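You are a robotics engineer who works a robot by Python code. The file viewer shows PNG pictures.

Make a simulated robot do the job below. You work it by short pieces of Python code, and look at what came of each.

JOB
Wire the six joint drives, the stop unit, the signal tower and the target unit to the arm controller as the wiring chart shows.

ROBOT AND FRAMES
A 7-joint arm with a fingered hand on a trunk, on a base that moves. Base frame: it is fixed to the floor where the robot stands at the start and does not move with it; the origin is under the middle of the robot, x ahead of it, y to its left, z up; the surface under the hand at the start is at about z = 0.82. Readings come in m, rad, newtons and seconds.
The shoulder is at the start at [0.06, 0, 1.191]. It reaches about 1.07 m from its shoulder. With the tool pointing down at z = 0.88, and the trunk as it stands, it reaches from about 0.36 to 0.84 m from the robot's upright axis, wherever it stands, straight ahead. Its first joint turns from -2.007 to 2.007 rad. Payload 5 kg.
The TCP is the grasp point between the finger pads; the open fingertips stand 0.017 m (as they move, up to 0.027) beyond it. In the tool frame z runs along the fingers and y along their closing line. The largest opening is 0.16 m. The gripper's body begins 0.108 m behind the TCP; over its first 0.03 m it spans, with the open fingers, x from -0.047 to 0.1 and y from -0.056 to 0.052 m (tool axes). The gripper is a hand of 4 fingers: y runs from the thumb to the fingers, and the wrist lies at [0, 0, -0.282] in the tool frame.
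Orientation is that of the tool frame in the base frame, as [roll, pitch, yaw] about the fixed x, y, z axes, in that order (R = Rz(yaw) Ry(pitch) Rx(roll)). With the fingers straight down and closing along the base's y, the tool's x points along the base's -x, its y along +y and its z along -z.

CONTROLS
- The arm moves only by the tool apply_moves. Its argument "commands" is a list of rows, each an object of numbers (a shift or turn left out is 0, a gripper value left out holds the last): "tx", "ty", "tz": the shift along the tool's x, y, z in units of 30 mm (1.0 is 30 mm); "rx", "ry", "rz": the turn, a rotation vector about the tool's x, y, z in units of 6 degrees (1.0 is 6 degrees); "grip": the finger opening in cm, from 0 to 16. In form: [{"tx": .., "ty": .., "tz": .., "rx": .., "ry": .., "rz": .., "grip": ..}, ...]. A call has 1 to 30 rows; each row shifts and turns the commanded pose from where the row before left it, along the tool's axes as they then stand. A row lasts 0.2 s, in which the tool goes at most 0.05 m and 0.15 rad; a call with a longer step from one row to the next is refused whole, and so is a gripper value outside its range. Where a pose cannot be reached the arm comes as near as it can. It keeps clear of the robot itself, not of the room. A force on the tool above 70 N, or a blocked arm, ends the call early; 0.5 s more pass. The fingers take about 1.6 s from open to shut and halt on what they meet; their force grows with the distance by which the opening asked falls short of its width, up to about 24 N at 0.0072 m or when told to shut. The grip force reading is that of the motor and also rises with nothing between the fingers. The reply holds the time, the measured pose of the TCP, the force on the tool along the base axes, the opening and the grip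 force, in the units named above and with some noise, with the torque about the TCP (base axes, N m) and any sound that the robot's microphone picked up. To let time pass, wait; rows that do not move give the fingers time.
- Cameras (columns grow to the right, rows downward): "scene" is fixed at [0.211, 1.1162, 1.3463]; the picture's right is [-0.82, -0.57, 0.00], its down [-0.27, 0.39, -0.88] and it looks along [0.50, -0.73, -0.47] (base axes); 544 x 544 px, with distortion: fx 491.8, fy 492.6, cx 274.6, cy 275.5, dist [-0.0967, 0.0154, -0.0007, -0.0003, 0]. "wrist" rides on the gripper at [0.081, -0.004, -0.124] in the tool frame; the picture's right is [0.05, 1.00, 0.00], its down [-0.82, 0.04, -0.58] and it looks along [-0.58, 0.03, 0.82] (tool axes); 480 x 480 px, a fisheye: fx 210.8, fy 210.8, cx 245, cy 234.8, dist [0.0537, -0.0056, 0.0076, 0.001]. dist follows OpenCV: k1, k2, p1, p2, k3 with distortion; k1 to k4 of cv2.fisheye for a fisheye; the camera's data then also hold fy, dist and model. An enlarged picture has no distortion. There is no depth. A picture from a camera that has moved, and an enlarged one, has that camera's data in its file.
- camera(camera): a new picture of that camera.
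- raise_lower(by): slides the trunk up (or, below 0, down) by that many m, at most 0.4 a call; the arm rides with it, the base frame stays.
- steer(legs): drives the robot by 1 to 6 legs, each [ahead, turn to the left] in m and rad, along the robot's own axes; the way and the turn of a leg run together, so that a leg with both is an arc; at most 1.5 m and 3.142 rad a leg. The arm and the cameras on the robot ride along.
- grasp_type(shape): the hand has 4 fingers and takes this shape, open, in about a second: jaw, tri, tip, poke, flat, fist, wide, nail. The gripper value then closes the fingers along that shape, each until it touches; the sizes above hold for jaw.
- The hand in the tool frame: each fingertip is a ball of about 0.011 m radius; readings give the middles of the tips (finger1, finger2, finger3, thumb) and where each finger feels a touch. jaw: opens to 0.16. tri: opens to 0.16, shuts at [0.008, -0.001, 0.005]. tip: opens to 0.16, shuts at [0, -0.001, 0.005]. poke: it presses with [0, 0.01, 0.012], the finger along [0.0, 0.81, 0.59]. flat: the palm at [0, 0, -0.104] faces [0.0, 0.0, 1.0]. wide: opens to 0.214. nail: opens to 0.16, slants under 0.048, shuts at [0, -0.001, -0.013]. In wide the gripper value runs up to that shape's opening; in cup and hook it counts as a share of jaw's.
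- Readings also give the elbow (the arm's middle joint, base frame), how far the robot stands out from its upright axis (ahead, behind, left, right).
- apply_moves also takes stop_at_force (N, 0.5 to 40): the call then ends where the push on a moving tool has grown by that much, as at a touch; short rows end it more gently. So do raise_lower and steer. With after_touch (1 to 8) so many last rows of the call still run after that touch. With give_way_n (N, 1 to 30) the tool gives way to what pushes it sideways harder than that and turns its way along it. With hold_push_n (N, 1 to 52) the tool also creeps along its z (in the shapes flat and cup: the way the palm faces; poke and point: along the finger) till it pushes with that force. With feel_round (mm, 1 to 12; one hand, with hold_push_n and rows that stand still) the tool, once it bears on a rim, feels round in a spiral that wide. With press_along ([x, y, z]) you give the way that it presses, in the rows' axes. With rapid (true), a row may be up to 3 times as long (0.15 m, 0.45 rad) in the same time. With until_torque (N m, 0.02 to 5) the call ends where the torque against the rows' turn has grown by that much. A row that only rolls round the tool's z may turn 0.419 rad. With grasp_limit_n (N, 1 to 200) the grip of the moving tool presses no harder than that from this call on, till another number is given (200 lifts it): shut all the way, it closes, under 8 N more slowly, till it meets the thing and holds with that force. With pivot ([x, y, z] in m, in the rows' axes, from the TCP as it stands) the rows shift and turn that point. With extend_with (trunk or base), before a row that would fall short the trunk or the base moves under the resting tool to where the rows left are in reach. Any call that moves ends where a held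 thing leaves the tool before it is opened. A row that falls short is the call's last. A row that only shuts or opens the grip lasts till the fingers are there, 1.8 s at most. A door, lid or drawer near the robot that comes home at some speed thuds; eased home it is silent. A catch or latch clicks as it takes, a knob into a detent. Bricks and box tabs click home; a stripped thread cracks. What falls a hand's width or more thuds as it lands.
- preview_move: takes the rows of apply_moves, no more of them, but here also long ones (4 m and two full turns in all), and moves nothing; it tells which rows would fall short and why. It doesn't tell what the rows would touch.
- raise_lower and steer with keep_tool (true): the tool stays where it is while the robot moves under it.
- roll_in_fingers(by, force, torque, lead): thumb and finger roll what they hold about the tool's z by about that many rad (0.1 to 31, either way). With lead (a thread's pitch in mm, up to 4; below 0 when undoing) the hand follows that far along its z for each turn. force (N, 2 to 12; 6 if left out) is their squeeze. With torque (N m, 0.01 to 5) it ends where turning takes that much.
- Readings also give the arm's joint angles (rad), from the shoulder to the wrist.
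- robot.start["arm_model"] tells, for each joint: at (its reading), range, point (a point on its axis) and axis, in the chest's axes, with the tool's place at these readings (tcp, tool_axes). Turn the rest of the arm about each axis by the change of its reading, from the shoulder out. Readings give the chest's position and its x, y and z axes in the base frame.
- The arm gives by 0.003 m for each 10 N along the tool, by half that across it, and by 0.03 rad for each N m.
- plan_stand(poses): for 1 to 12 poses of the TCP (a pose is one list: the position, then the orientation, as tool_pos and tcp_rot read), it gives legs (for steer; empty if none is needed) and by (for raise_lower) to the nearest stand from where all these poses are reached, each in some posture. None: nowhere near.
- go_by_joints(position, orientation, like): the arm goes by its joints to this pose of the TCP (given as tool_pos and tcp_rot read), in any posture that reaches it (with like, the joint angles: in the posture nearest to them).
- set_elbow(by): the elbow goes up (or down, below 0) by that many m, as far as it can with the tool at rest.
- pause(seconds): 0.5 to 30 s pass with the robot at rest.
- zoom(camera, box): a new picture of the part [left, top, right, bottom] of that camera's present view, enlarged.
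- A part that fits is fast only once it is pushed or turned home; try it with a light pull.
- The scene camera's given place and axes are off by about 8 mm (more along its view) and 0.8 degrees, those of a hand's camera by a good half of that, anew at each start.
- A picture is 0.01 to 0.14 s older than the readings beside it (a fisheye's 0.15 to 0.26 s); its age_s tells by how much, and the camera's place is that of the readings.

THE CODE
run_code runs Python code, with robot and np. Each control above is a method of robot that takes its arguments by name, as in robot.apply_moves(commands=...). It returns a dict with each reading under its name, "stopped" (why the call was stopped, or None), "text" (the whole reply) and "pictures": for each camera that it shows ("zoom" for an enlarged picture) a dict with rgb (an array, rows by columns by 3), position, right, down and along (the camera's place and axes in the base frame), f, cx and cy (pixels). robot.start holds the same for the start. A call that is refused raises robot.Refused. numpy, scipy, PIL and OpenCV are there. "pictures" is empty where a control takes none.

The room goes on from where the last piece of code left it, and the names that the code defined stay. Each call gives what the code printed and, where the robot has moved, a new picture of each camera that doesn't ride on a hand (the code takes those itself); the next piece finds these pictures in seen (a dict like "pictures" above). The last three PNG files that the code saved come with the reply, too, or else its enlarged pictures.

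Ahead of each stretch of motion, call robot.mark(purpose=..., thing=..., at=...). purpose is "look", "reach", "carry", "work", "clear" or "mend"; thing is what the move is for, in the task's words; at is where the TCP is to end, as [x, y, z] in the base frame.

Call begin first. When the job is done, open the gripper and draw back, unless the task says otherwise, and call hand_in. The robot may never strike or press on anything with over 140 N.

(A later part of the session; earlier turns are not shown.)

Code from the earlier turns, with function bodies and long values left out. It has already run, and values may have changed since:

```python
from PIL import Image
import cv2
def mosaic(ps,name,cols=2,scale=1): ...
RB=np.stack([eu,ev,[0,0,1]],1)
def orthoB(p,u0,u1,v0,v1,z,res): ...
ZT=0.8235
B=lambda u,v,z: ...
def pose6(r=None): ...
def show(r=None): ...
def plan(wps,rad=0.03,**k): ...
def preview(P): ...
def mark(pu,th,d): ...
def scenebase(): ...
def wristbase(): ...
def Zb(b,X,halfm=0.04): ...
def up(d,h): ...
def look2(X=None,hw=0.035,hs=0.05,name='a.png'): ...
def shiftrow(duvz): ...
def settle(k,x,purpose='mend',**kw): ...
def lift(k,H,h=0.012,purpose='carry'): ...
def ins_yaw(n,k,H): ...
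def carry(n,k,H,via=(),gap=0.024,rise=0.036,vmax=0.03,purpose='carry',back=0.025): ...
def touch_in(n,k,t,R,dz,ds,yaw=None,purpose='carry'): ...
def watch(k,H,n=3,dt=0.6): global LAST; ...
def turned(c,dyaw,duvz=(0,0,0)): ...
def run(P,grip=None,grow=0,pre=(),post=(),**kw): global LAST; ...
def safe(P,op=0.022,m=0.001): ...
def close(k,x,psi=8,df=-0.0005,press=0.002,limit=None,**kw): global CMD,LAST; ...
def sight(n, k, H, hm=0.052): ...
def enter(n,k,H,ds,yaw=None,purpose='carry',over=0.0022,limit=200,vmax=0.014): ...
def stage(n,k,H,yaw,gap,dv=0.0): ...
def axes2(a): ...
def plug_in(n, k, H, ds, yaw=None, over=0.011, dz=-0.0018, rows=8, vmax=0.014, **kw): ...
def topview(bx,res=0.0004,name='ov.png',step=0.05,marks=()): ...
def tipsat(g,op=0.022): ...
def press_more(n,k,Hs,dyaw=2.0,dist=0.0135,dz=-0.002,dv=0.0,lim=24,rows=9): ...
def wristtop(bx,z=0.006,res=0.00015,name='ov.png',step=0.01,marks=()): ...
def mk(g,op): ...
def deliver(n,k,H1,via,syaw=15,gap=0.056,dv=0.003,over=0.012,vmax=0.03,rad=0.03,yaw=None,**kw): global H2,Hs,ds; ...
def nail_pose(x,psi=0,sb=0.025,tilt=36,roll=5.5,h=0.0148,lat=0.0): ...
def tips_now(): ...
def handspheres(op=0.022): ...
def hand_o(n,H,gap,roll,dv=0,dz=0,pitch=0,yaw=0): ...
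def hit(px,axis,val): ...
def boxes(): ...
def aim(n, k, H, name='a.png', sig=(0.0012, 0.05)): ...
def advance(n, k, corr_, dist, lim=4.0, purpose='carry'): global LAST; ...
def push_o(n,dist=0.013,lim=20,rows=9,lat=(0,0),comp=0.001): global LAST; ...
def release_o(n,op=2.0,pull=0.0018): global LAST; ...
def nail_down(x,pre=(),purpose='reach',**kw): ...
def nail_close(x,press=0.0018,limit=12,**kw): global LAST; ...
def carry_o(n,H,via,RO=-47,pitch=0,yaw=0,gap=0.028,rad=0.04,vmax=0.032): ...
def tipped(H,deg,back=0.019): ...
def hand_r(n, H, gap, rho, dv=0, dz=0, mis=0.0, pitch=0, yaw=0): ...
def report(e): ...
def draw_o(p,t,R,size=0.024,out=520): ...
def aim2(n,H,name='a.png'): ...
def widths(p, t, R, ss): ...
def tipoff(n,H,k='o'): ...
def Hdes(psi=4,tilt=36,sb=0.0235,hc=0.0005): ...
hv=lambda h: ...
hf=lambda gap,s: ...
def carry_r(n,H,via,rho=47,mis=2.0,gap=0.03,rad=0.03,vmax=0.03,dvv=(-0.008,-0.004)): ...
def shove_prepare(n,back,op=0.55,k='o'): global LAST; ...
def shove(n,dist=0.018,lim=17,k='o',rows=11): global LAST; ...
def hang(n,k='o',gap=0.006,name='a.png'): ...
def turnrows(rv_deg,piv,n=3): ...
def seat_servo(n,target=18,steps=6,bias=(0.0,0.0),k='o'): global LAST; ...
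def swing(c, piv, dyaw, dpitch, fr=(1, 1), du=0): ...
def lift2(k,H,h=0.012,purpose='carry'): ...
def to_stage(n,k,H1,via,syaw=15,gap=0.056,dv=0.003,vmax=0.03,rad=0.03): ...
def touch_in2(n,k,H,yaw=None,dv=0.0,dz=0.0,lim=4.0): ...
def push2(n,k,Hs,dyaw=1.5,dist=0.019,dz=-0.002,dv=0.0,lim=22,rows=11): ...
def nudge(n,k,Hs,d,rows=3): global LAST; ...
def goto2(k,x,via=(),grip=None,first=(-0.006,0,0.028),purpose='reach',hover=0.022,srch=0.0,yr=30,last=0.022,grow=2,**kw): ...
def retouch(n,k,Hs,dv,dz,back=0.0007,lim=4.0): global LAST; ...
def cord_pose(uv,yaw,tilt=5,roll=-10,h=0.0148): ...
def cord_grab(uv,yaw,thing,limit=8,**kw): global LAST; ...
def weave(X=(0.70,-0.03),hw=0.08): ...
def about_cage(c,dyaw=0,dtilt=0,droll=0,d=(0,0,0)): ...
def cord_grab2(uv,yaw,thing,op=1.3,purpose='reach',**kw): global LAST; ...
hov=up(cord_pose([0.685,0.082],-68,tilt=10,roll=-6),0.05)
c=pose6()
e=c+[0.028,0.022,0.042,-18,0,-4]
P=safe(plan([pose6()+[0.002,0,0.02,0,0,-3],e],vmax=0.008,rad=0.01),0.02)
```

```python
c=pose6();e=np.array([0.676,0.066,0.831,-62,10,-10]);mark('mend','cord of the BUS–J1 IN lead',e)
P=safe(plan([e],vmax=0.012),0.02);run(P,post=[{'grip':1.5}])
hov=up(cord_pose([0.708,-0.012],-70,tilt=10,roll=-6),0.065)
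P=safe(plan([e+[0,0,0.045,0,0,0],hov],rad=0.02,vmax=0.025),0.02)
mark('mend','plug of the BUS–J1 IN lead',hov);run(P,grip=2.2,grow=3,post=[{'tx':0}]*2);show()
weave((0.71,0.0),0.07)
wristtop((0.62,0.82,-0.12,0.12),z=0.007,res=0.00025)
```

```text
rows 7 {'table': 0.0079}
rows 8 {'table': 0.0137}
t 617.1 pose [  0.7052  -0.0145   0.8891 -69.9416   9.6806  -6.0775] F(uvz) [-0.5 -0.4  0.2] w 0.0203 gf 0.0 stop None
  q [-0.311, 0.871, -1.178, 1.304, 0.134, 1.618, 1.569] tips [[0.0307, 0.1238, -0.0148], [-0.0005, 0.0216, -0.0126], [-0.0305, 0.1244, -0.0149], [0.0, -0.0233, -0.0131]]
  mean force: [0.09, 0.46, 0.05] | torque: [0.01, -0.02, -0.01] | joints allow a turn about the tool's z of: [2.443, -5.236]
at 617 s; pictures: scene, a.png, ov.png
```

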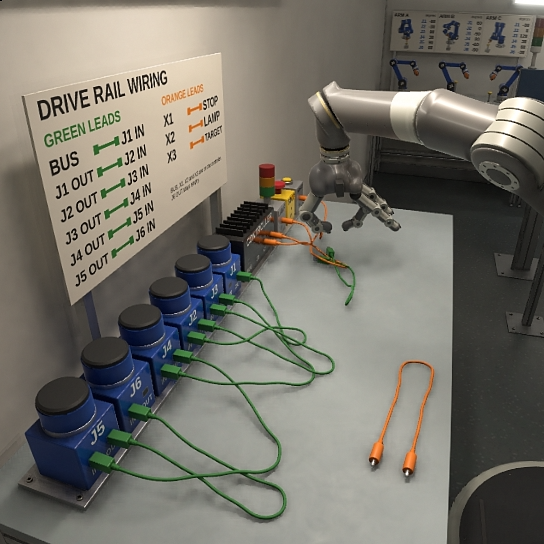

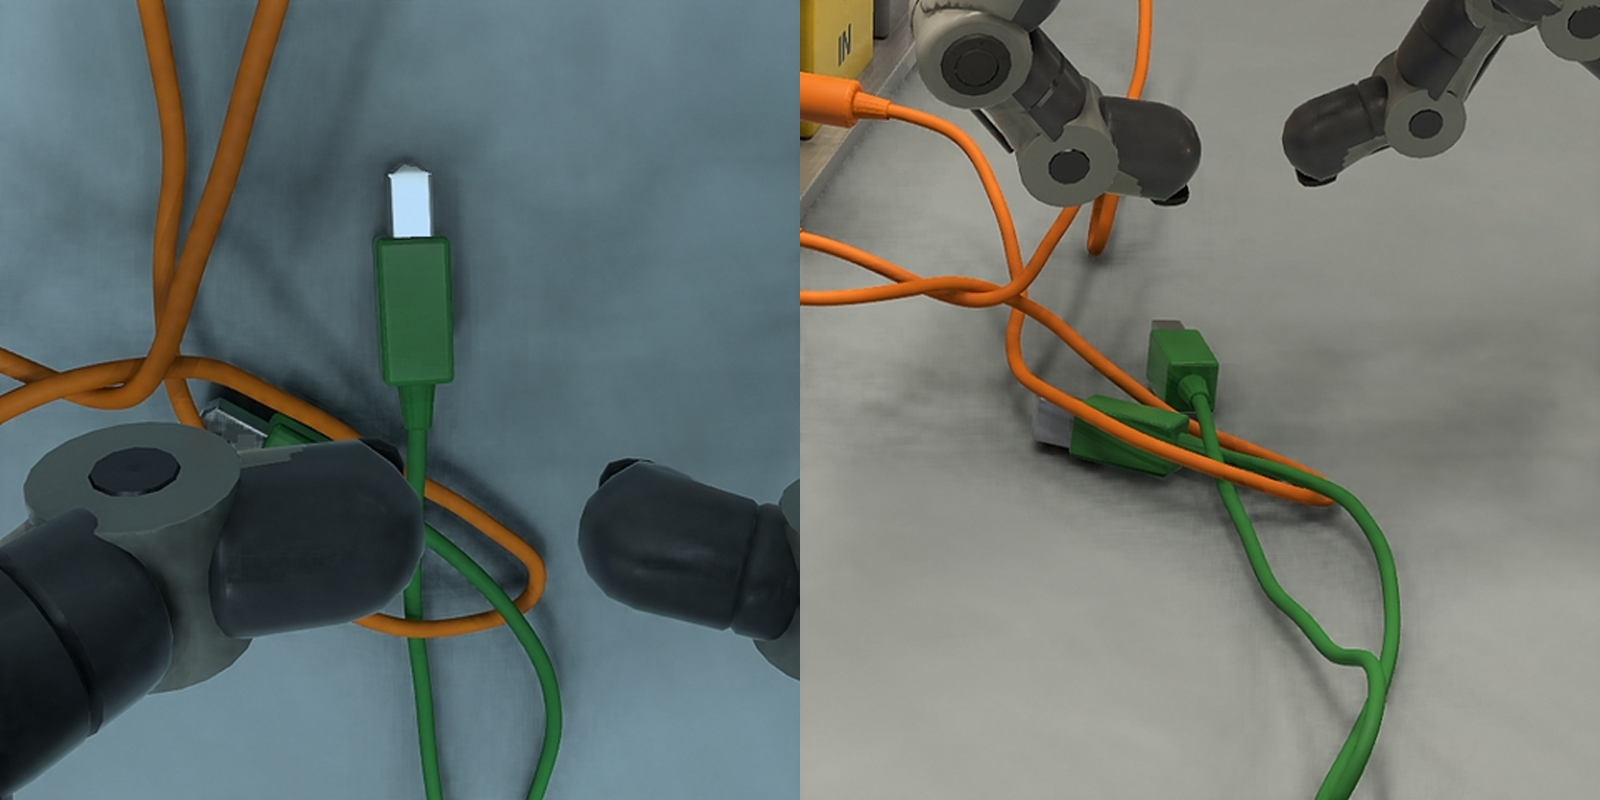

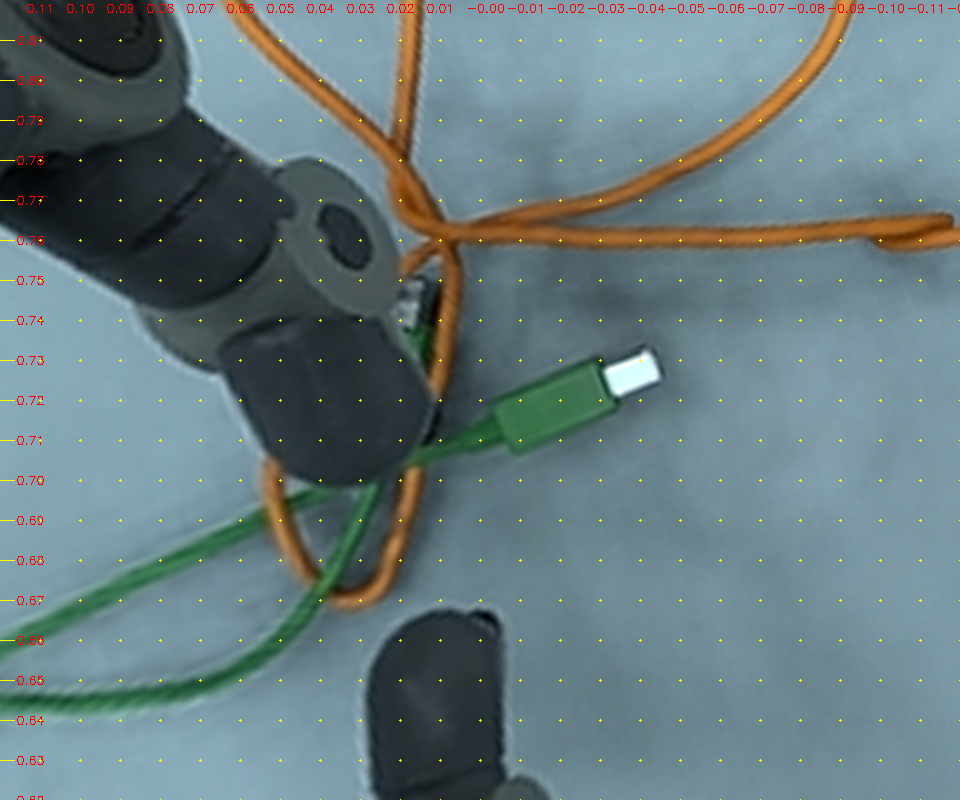

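```python
g=cord_grab2([0.720,-0.0215],-74,'plug of the BUS–J1 IN lead',op=2.1,purpose='mend',tilt=5,roll=-6);show()
```

```text
dz 5.8 [None, None, None, None] [[ 0.6099 -0.0843  0.0389]
 [ 0.6988 -0.0269  0.0237]
 [ 0.5921 -0.0259  0.0336]
 [ 0.7419 -0.0151  0.0197]]
t 620.5 pose [  0.7187  -0.0229   0.8285 -74.125    5.1827  -5.7401] F(uvz) [1.1 0.2 2. ] w 0.0218 gf 0.1 stop stopped in row 8: the force on the tool changed by as much as was asked; the commanded pose now lies on the row's line, as far along as the tool got
  q [-0.199, 0.972, -1.101, 1.232, 0.215, 1.646, 1.607] tips [[0.0307, 0.1238, -0.0148], [-0.0005, 0.0216, -0.0126], [-0.0305, 0.1244, -0.0149], [0.0, -0.0233, -0.0131]]
  torque: [0.03, -0.05, 0.04] | joints allow a turn about the tool's z of: [2.269, -5.236] | stopped in row 8: the force on the tool changed by as much as was asked; the commanded pose now lies on the row's line, as far along as the tool got
at 621 s; pictures: scene, b.png
```

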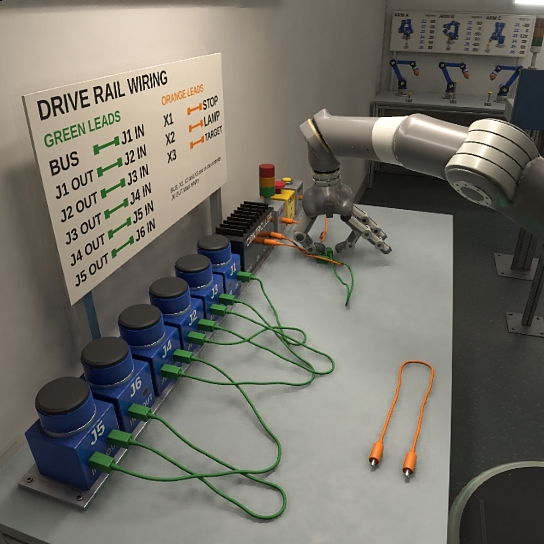

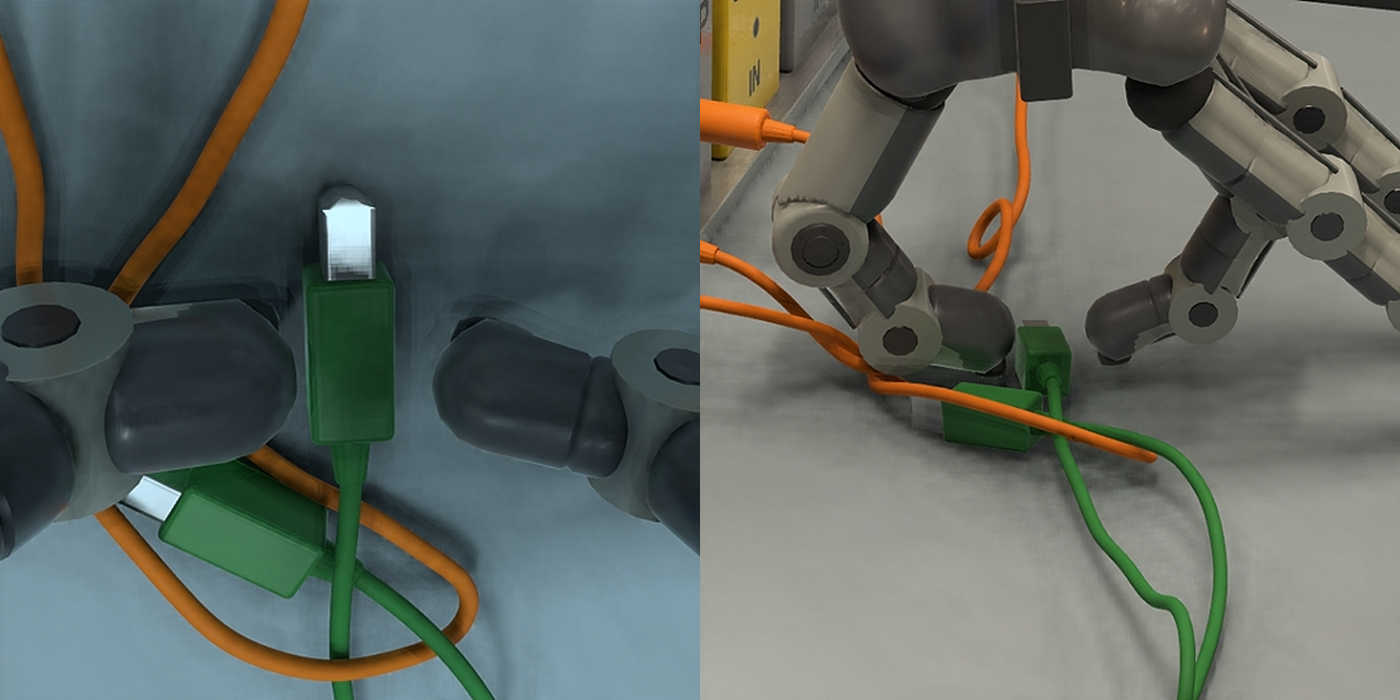

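```python
mark('mend','plug of the BUS–J1 IN lead',pose6()+[0.01,0.008,0.018,0,0,0])
LAST=robot.apply_moves(commands=[shiftrow([0.001,0,-0.002]),{'grip':0}],grasp_limit_n=12);show()
assert LAST['gripper_width']>0.006
c=pose6();e=about_cage(c,-20,0,-3,(0.012,0.010,0.018))
P=plan([c+[0,0.001,0.012,0,0,-2],e],vmax=0.006,wmax=0.08,rad=0.006);print(preview(P)[:80])
run(P,post=[{'tx':0}]*2);show()
look2(X=B(0.715,0.02,ZT+0.015),hw=0.055,hs=0.05)
```

```text
t 622.3 pose [  0.719   -0.0229   0.8257 -74.1354   5.1837  -5.8543] F(uvz) [1.2 0.5 1.7] w 0.0079 gf 11.9 stop None
  q [-0.195, 0.977, -1.1, 1.23, 0.218, 1.642, 1.609] tips [[0.0296, 0.11, -0.0042], [-0.0002, 0.0133, -0.0122], [-0.0299, 0.1111, -0.0038], [0.0, -0.0191, -0.014]]
  torque: [0.05, -0.06, 0.02] | touch: [-, [-0.0014, 0.0046, -0.01], -, [0.0015, -0.0091, -0.0104]] | joints allow a turn about the tool's z of: [2.269, -5.236]
every row is in reach
fingertips at the last pose, as now bent (base frame): [[0
t 624.6 pose [  0.7297  -0.0112   0.8436 -94.1724   5.105   -8.9942] F(uvz) [ 0.3  0.3 -0.3] w 0.0077 gf 11.9 stop None
  q [-0.133, 1.061, -1.145, 1.021, 0.126, 1.939, 1.864] tips [[0.0299, 0.0943, 0.0044], [-0.0002, 0.0133, -0.0122], [-0.03, 0.0943, 0.004], [-0.0005, -0.0179, -0.0137]]
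  mean force: [0.07, 0.41, -0.15] | torque: [0.03, -0.01, 0.02] | touch: [-, [-0.001, 0.0057, -0.0094], -, [0.0005, -0.0089, -0.0095]] | joints allow a turn about the tool's z of: [1.92, -5.411]
at 625 s; pictures: scene, a.png
```

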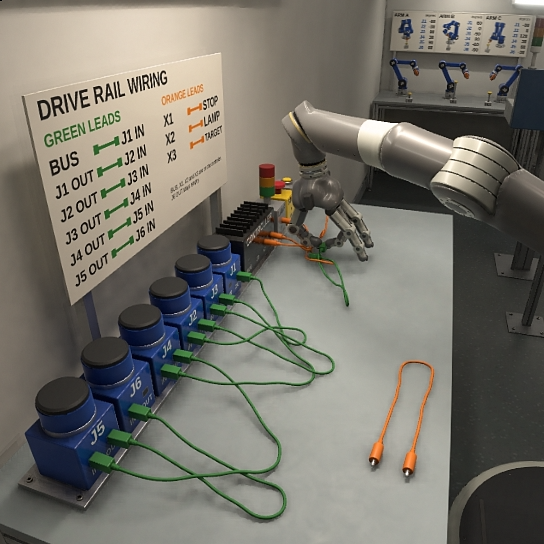

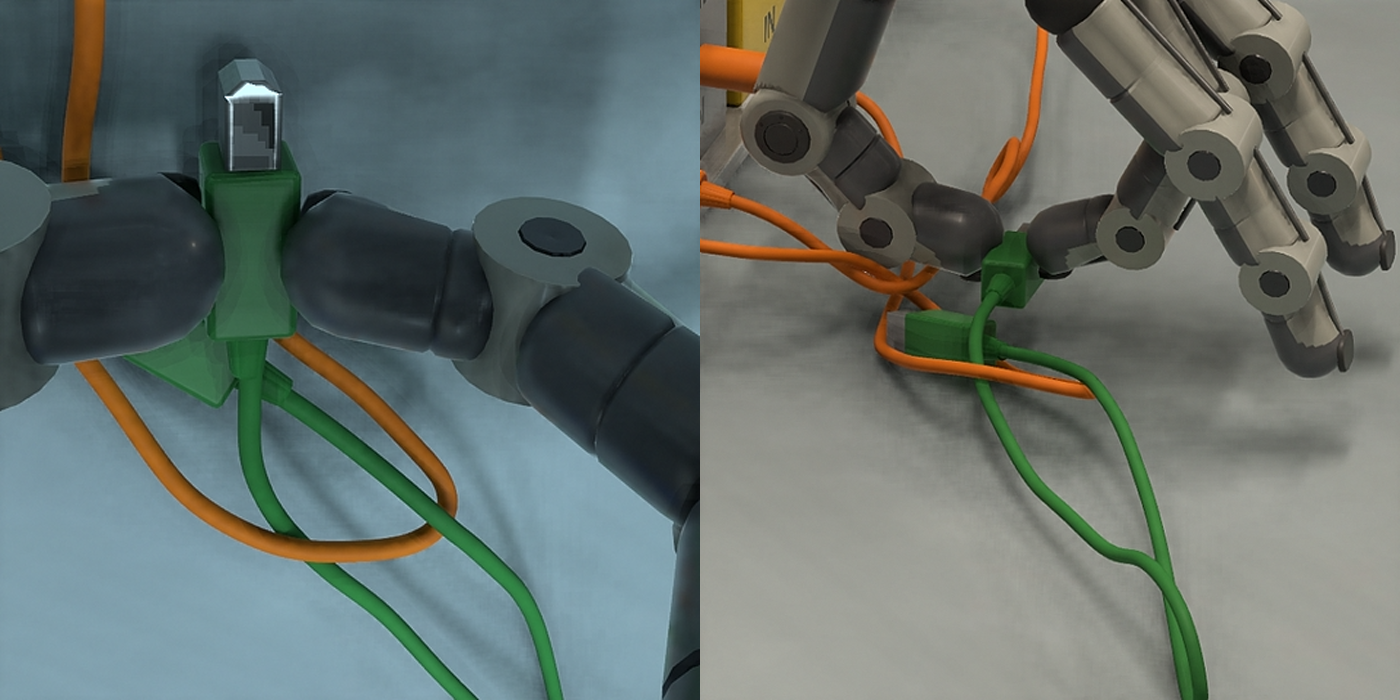

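```python
wristtop((0.64,0.79,-0.05,0.11),z=0.015,res=0.0002)
p=Zb(scenebase(),B(0.715,0.03,ZT+0.015),0.05);im=orthoB(p,0.64,0.79,-0.05,0.11,ZT+0.015,0.0002).copy()
for x_ in np.arange(0.64,0.79,0.01):
    for y_ in np.arange(-0.05,0.11,0.01): cv2.circle(im,(int(round((0.11-y_)/0.0002)),int(round((0.79-x_)/0.0002))),1,(255,255,0),-1)
mosaic([np.array(Image.open('ov.png')),im],'a.png',cols=2)
print(RB.T@scenebase()['position'],RB.T@wristbase()['position'])
```

```text
[0.522  1.0089 1.3463] [ 0.749  -0.0824  0.9721]
at 625 s; pictures: ov.png, a.png
```

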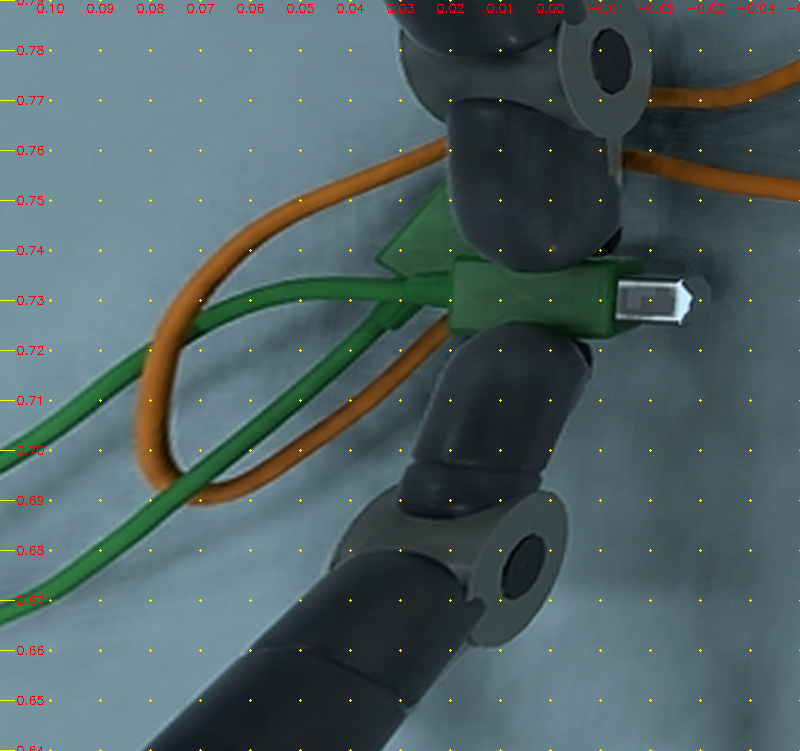

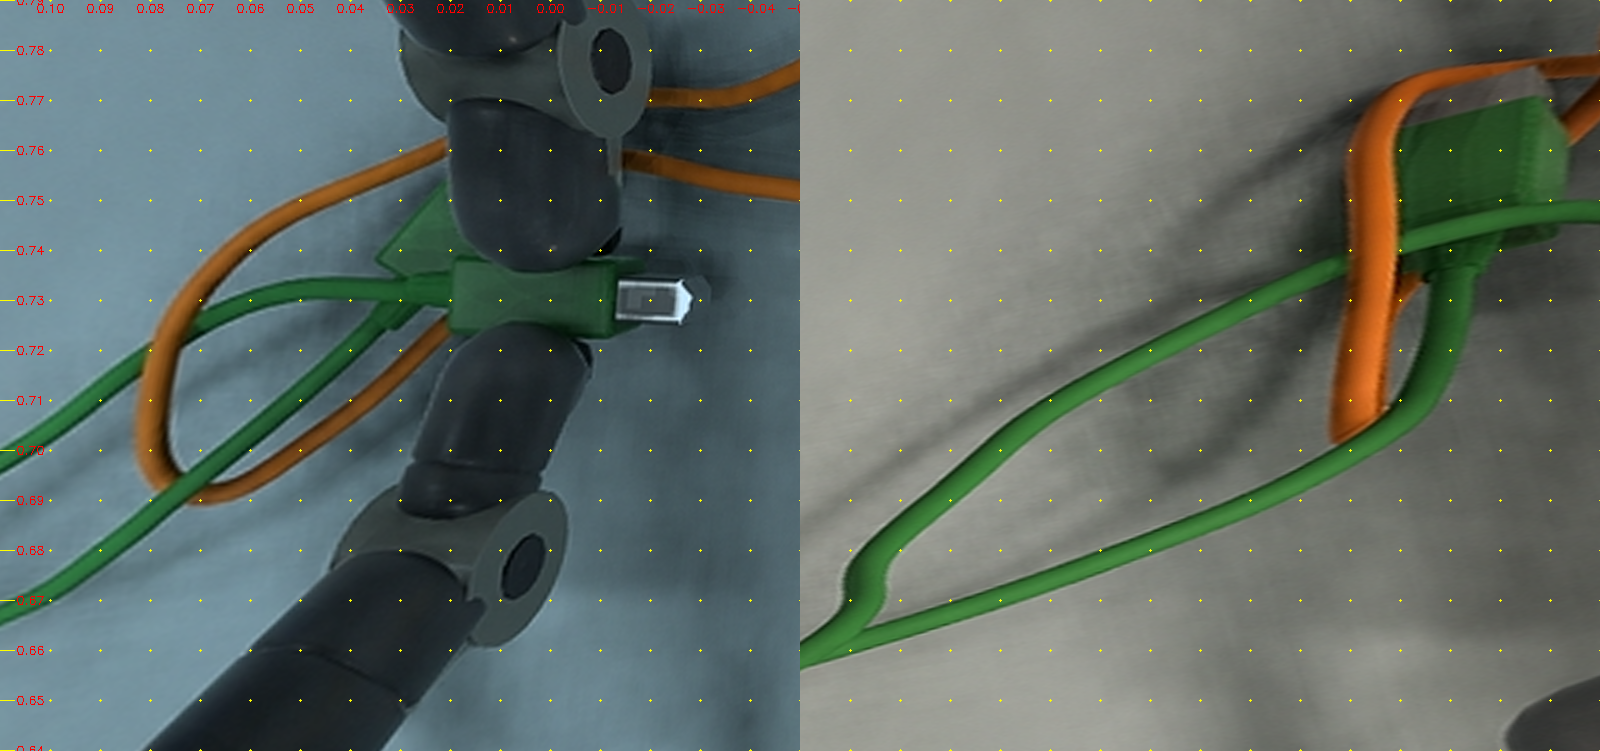

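```python
c=pose6();e=np.array([0.710,0.030,0.842,-62,5,-9]);mark('mend','plug of the BUS–J1 IN lead',e)
P=plan([e],vmax=0.006,wmax=0.08);print(preview(P)[:30])
run(P,post=[{'tx':0}]*2);show()
def dual(bx=(0.64,0.79,-0.03,0.13),z=0.015,name='a.png'):
    wristtop(bx,z=z,res=0.0002,name='t.png');ps=Zb(scenebase(),B((bx[0]+bx[1])/2,(bx[2]+bx[3])/2,ZT+z),0.05)
    w=np.array(Image.open('t.png'));mosaic([w,cv2.resize(ps['rgb'],(w.shape[0],w.shape[0]),interpolation=cv2.INTER_CUBIC)],name,cols=2)
    import os;os.remove('t.png')
dual(z=0.03)
```

```text
every row is in reach
fingerti
t 627.1 pose [  0.7093   0.0283   0.842  -62.2547   5.0478  -9.052 ] F(uvz) [ 0.8 -1.1  0. ] w 0.0076 gf 12.6 stop None
  q [-0.321, 0.902, -1.084, 1.311, 0.119, 1.618, 1.511] tips [[0.0299, 0.0943, 0.0044], [-0.0002, 0.0133, -0.0122], [-0.03, 0.0943, 0.004], [-0.0005, -0.0179, -0.0137]]
  mean force: [0.78, -0.7, -0.23] | torque: [0.01, -0.01, -0.01] | touch: [-, [-0.0007, 0.0059, -0.0092], -, [0.0001, -0.0086, -0.0097]] | joints allow a turn about the tool's z of: [2.618, -5.061]
at 628 s; pictures: scene, a.png
```

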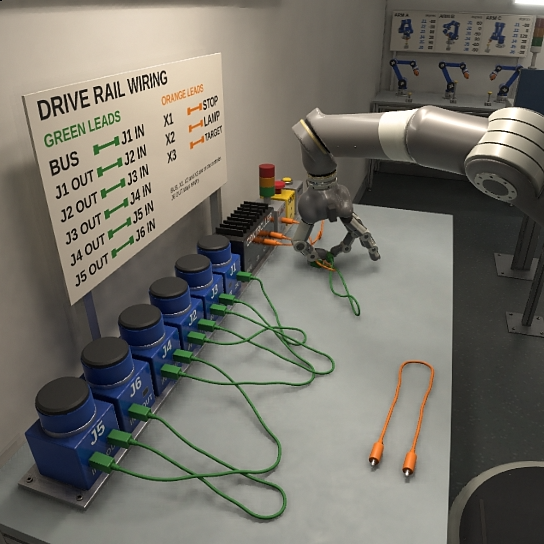

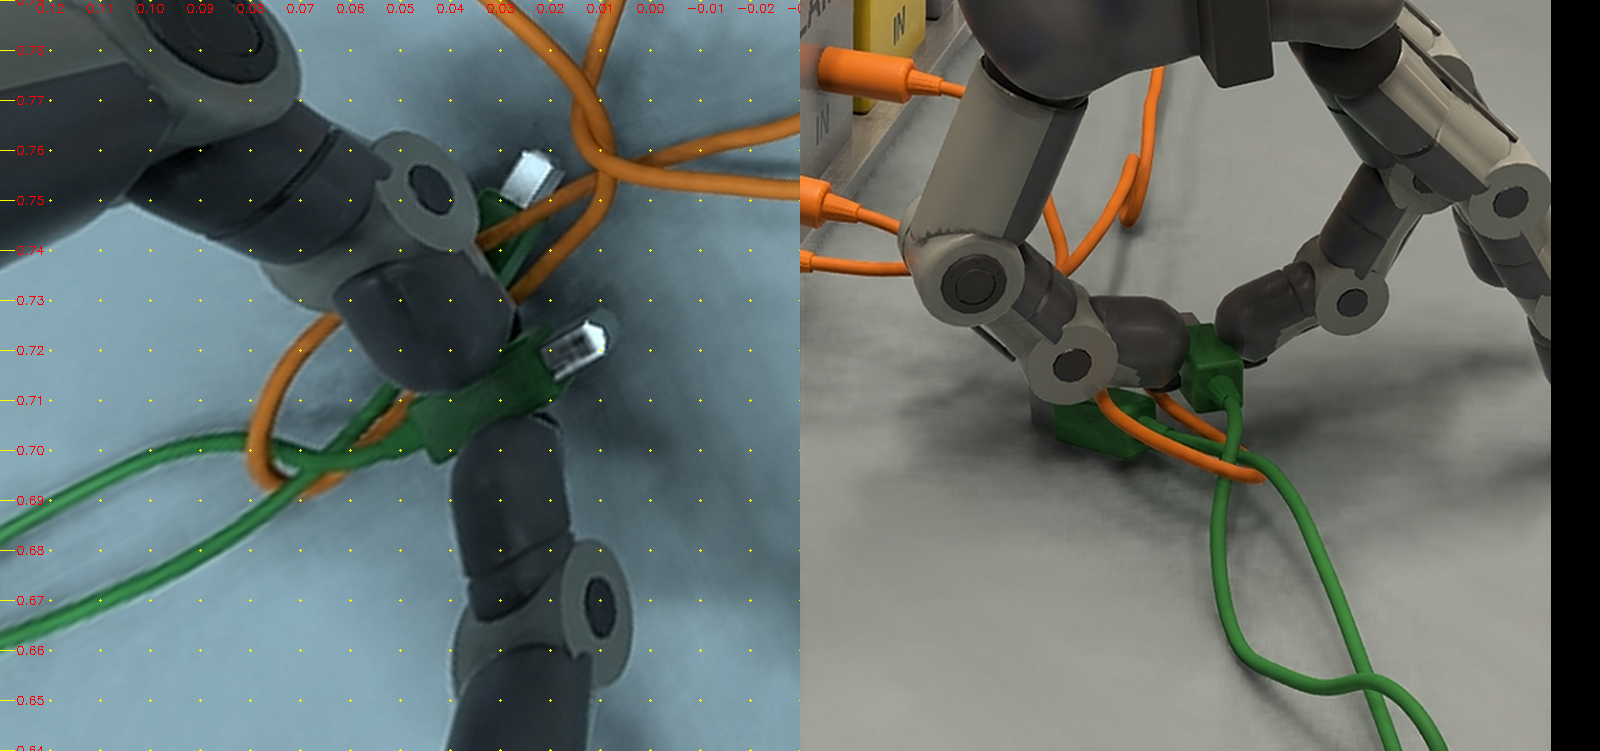

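```python
c=pose6();e=np.array([0.7215,0.044,0.856,-38,5,-9]);mark('mend','plug of the BUS–J1 IN lead',e)
P=plan([c+[0.001,0.001,0.012,3,0,0],e],vmax=0.005,wmax=0.08,rad=0.008);print(preview(P)[:30])
run(P,post=[{'tx':0}]*2);show()
dual(z=0.04)
```

```text
every row is in reach
fingerti
t 629.9 pose [  0.7227   0.0457   0.8568 -37.5982   5.2235  -9.1637] F(uvz) [ 0.6 -0.7 -0.2] w 0.0074 gf 11.5 stop None
  q [-0.346, 0.81, -0.998, 1.349, 0.073, 1.492, 1.218] tips [[0.0299, 0.0943, 0.0044], [-0.0002, 0.0133, -0.0122], [-0.03, 0.0943, 0.004], [-0.0005, -0.0179, -0.0137]]
  mean force: [0.94, -0.81, -0.51] | torque: [-0.02, -0.02, 0.02] | touch: [-, [-0.0009, 0.0061, -0.0094], -, [0.0017, -0.0098, -0.009]] | joints allow a turn about the tool's z of: [2.967, -4.712]
at 630 s; pictures: scene, a.png
```

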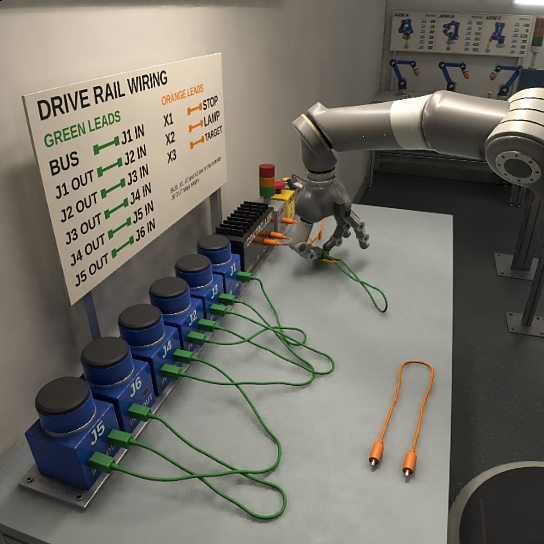

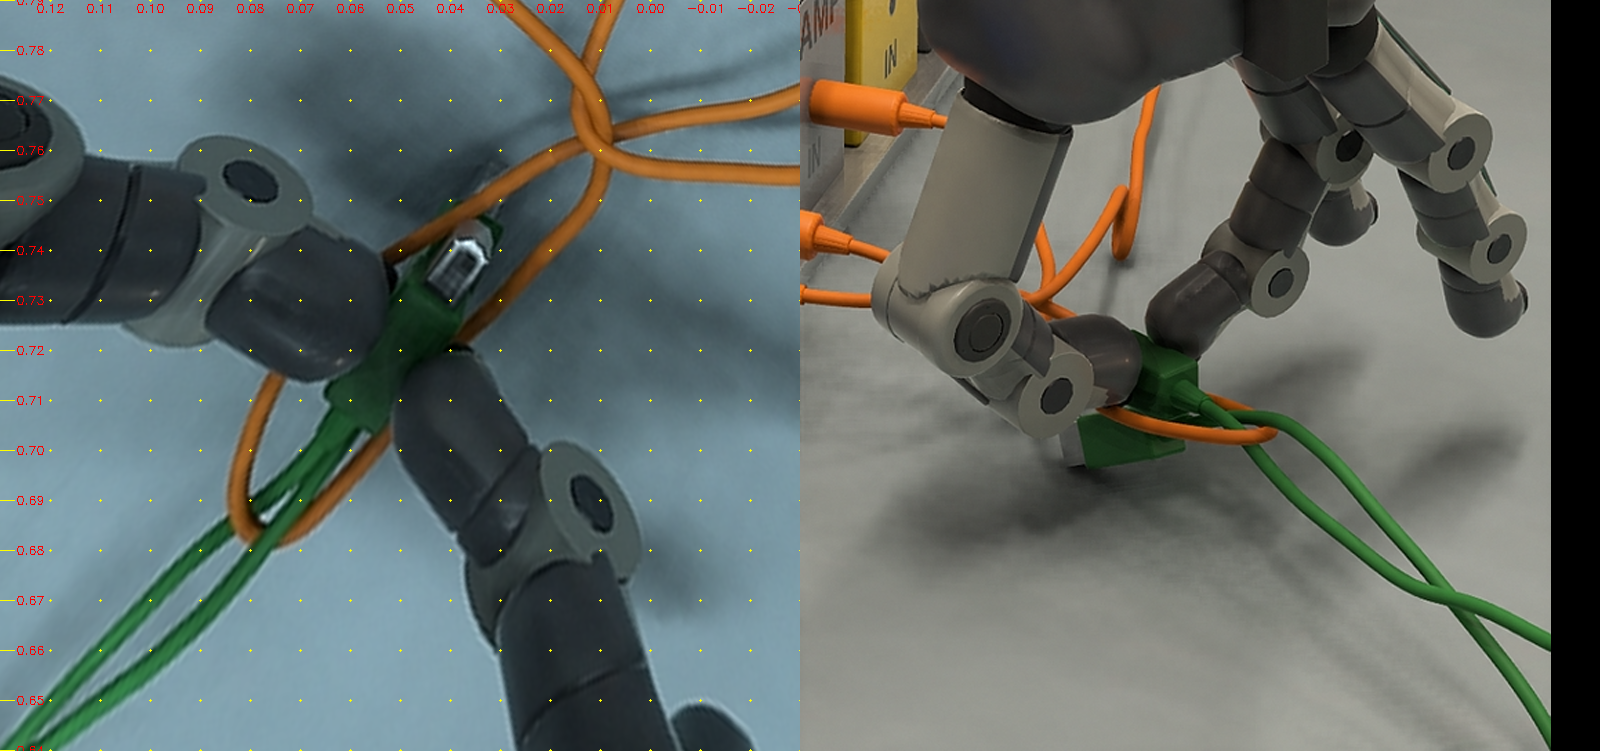

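```python
c=pose6();e=np.array([0.7225,0.0485,0.835,-40,5,-9]);mark('mend','plug of the BUS–J1 IN lead',e)
P=plan([e],vmax=0.003,wmax=0.08,ease=1);run(P,stop_at_force=2.5);show()
dual(z=0.02,name='b.png')
```

```text
t 632.0 pose [  0.7233   0.0462   0.8437 -39.1352   4.9866  -8.8245] F(uvz) [0.1 0.1 1.6] w 0.007 gf 11.9 stop stopped in row 8: the force on the tool changed by as much as was asked; the commanded pose now lies on the row's line, as far along as the tool got
  q [-0.34, 0.829, -0.993, 1.356, 0.094, 1.478, 1.244] tips [[0.0299, 0.0943, 0.0044], [-0.0002, 0.0123, -0.0118], [-0.03, 0.0943, 0.004], [-0.0005, -0.0179, -0.0137]]
  torque: [0.01, -0.03, 0.01] | touch: [-, [-0.0005, 0.0047, -0.0046], -, [0.0004, -0.0087, -0.0029]] | joints allow a turn about the tool's z of: [2.967, -4.887] | stopped in row 8: the force on the tool changed by as much as was asked; the commanded pose now lies on the row's line, as far along as the tool got
at 632 s; pictures: scene, b.png
```

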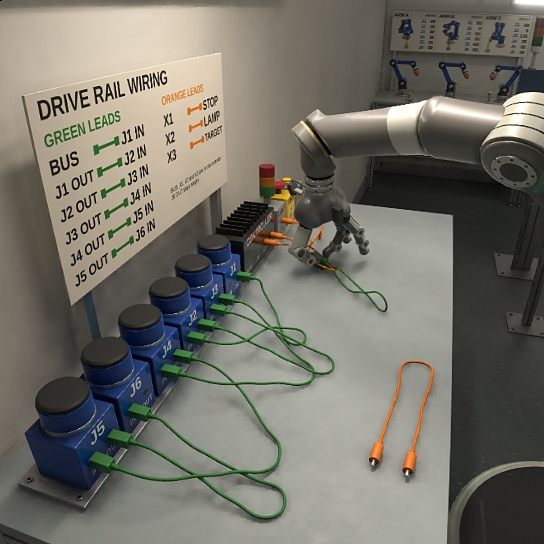

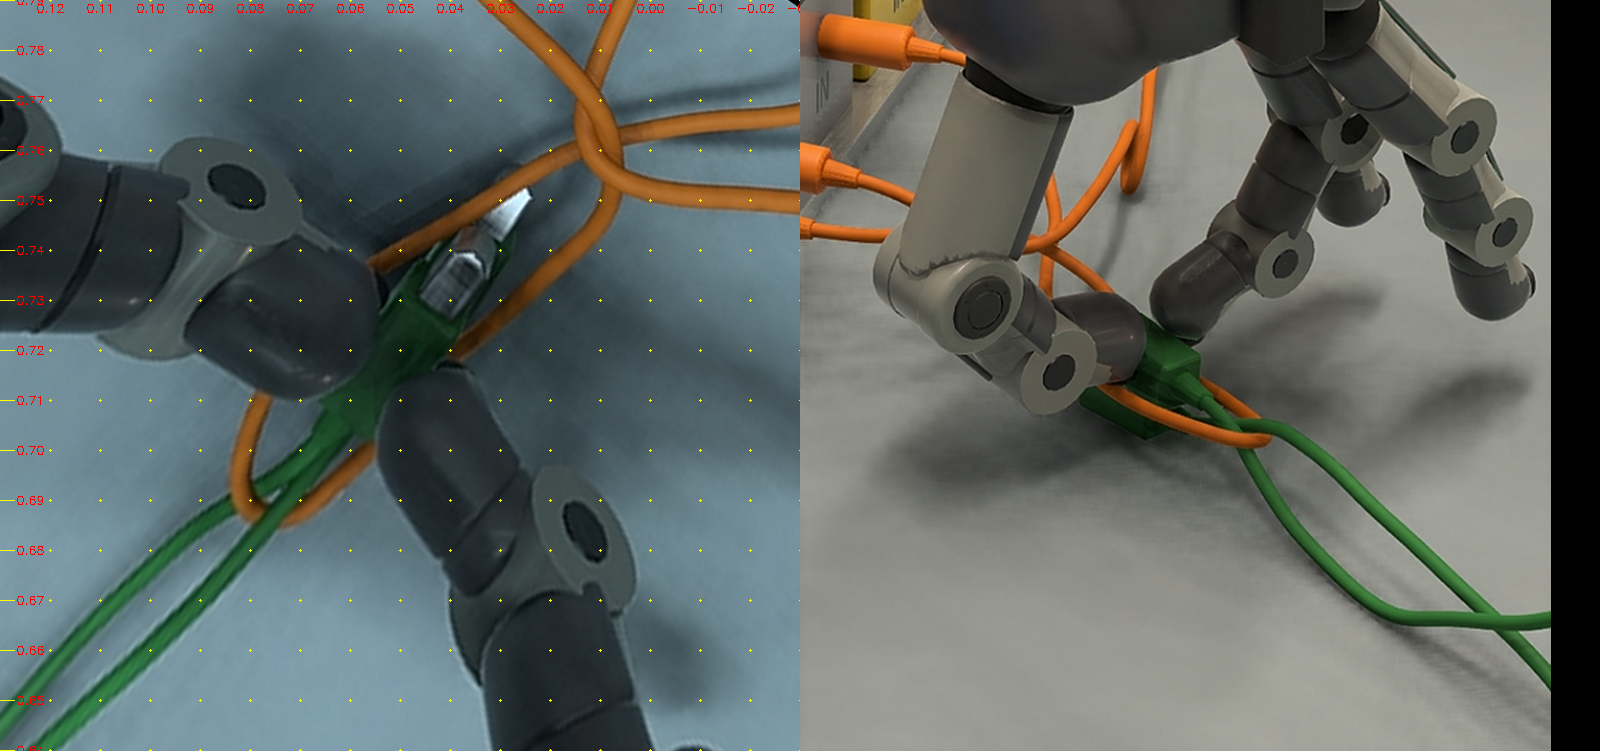

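```python
c=pose6();L_=np.array([np.cos(np.radians(48)),np.sin(np.radians(48)),0,0,0,0])
e1=c+L_*0.011+[0,0,0.0012,-7,0,0];e=e1+L_*0.003+[0,0,-0.02,-2,0,0];mark('mend','plug of the BUS–J1 IN lead',e)
P=plan([c+L_*0.002+[0,0,0.0015,-1,0,0],e1,e],vmax=0.003,wmax=0.08,ease=1,rad=0.003);run(P,stop_at_force=5);show()
dual(z=0.012,name='b.png')
```

```text
t 633.9 pose [  0.73     0.0561   0.8432 -46.9375   4.9882  -8.9387] F(uvz) [-0.4 -0.8  1.1] w 0.007 gf 12.4 stop stopped in row 7: the force on the tool changed by as much as was asked; the commanded pose now lies on the row's line, as far along as the tool got
  q [-0.342, 0.869, -1.016, 1.302, 0.096, 1.55, 1.358] tips [[0.0299, 0.0943, 0.0044], [-0.0002, 0.0123, -0.0118], [-0.03, 0.0943, 0.004], [-0.0005, -0.0179, -0.0137]]
  torque: [-0.03, 0.01, 0.01] | touch: [-, [-0.0009, 0.005, -0.0038], -, [0.0002, -0.0095, -0.0034]] | joints allow a turn about the tool's z of: [2.793, -4.887] | stopped in row 7: the force on the tool changed by as much as was asked; the commanded pose now lies on the row's line, as far along as the tool got
at 634 s; pictures: scene, b.png
```

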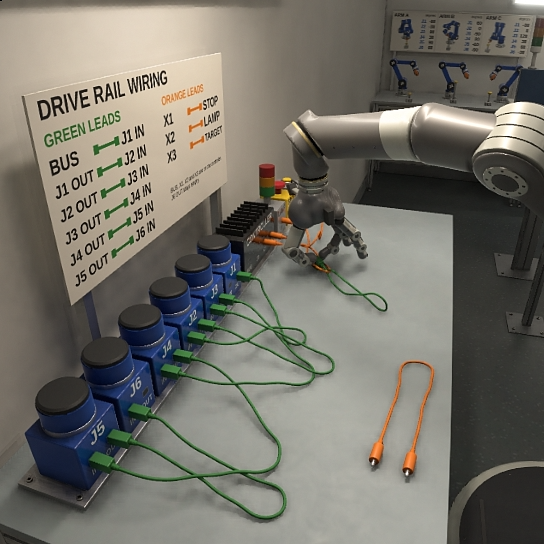

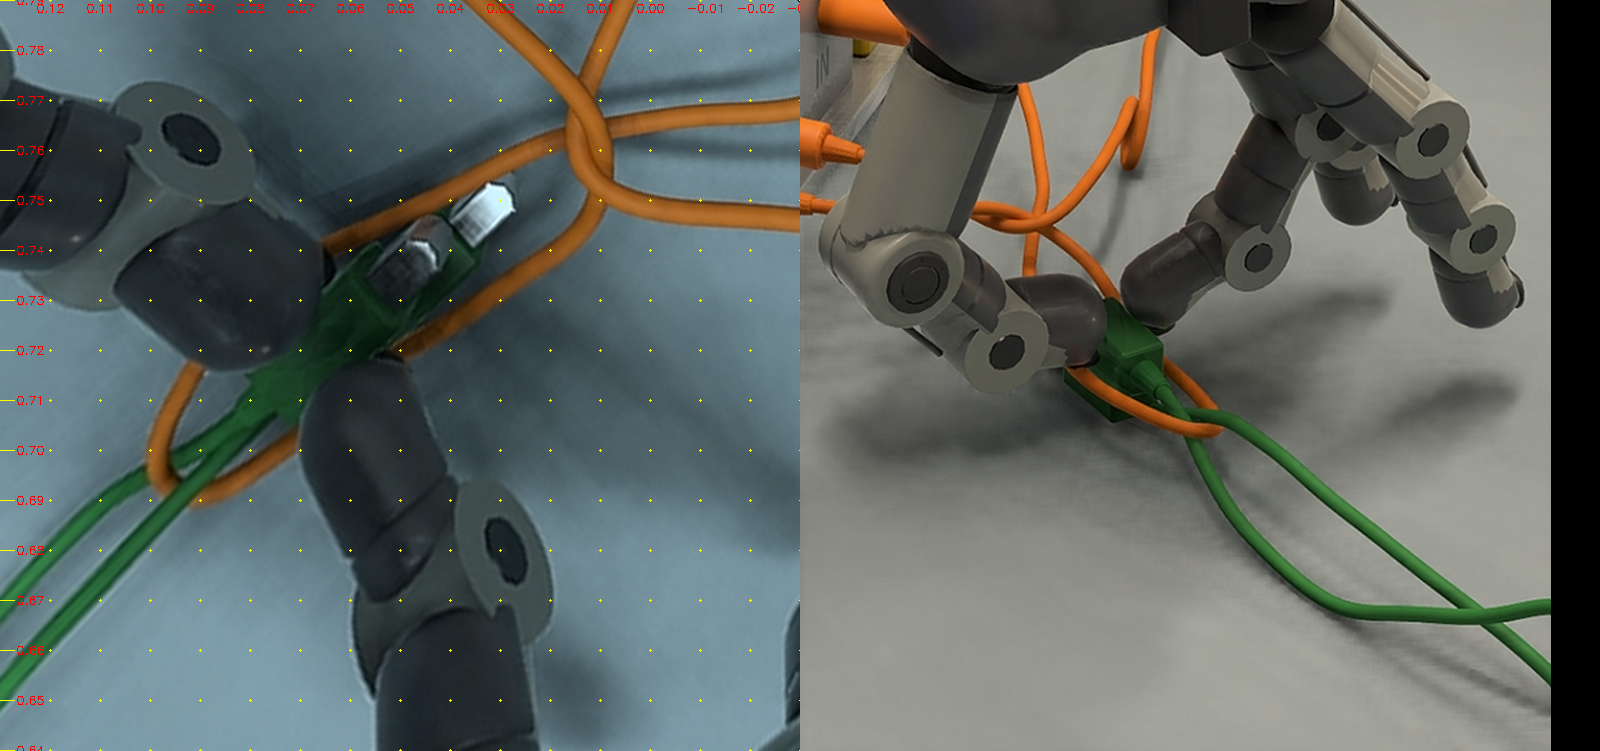

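```python
c=pose6();mark('mend','plug of the BUS–J1 IN lead',up(c,0.05))
LAST=robot.apply_moves(commands=[{'grip':1.3},{'grip':2.0}])
hov=up(cord_pose([0.672,0.115],-50,tilt=10,roll=-6),0.06)
P=safe(plan([c+[0,0,0.035,0,0,0],hov],rad=0.02,vmax=0.02),0.02)
run(P,post=[{'tx':0}]*2);show()
dual((0.62,0.79,-0.01,0.17),z=0.012,name='b.png');weave((0.71,0.07),0.05)
```

```text
rows 8 {}
t 637.8 pose [  0.671    0.1119   0.8846 -50.1951   9.9676  -6.0158] F(uvz) [-0.   0.3 -0.4] w 0.0195 gf 0.1 stop None
  q [-0.674, 0.663, -1.18, 1.625, 0.084, 1.368, 1.534] tips [[0.0298, 0.1253, -0.0151], [-0.0001, 0.0205, -0.0109], [-0.03, 0.1255, -0.0148], [0.0004, -0.0225, -0.0135]]
  mean force: [-0.13, 0.23, -0.15] | torque: [0.01, 0.02, 0.01] | joints allow a turn about the tool's z of: [2.793, -5.061]
at 638 s; pictures: scene, b.png, a.png
```

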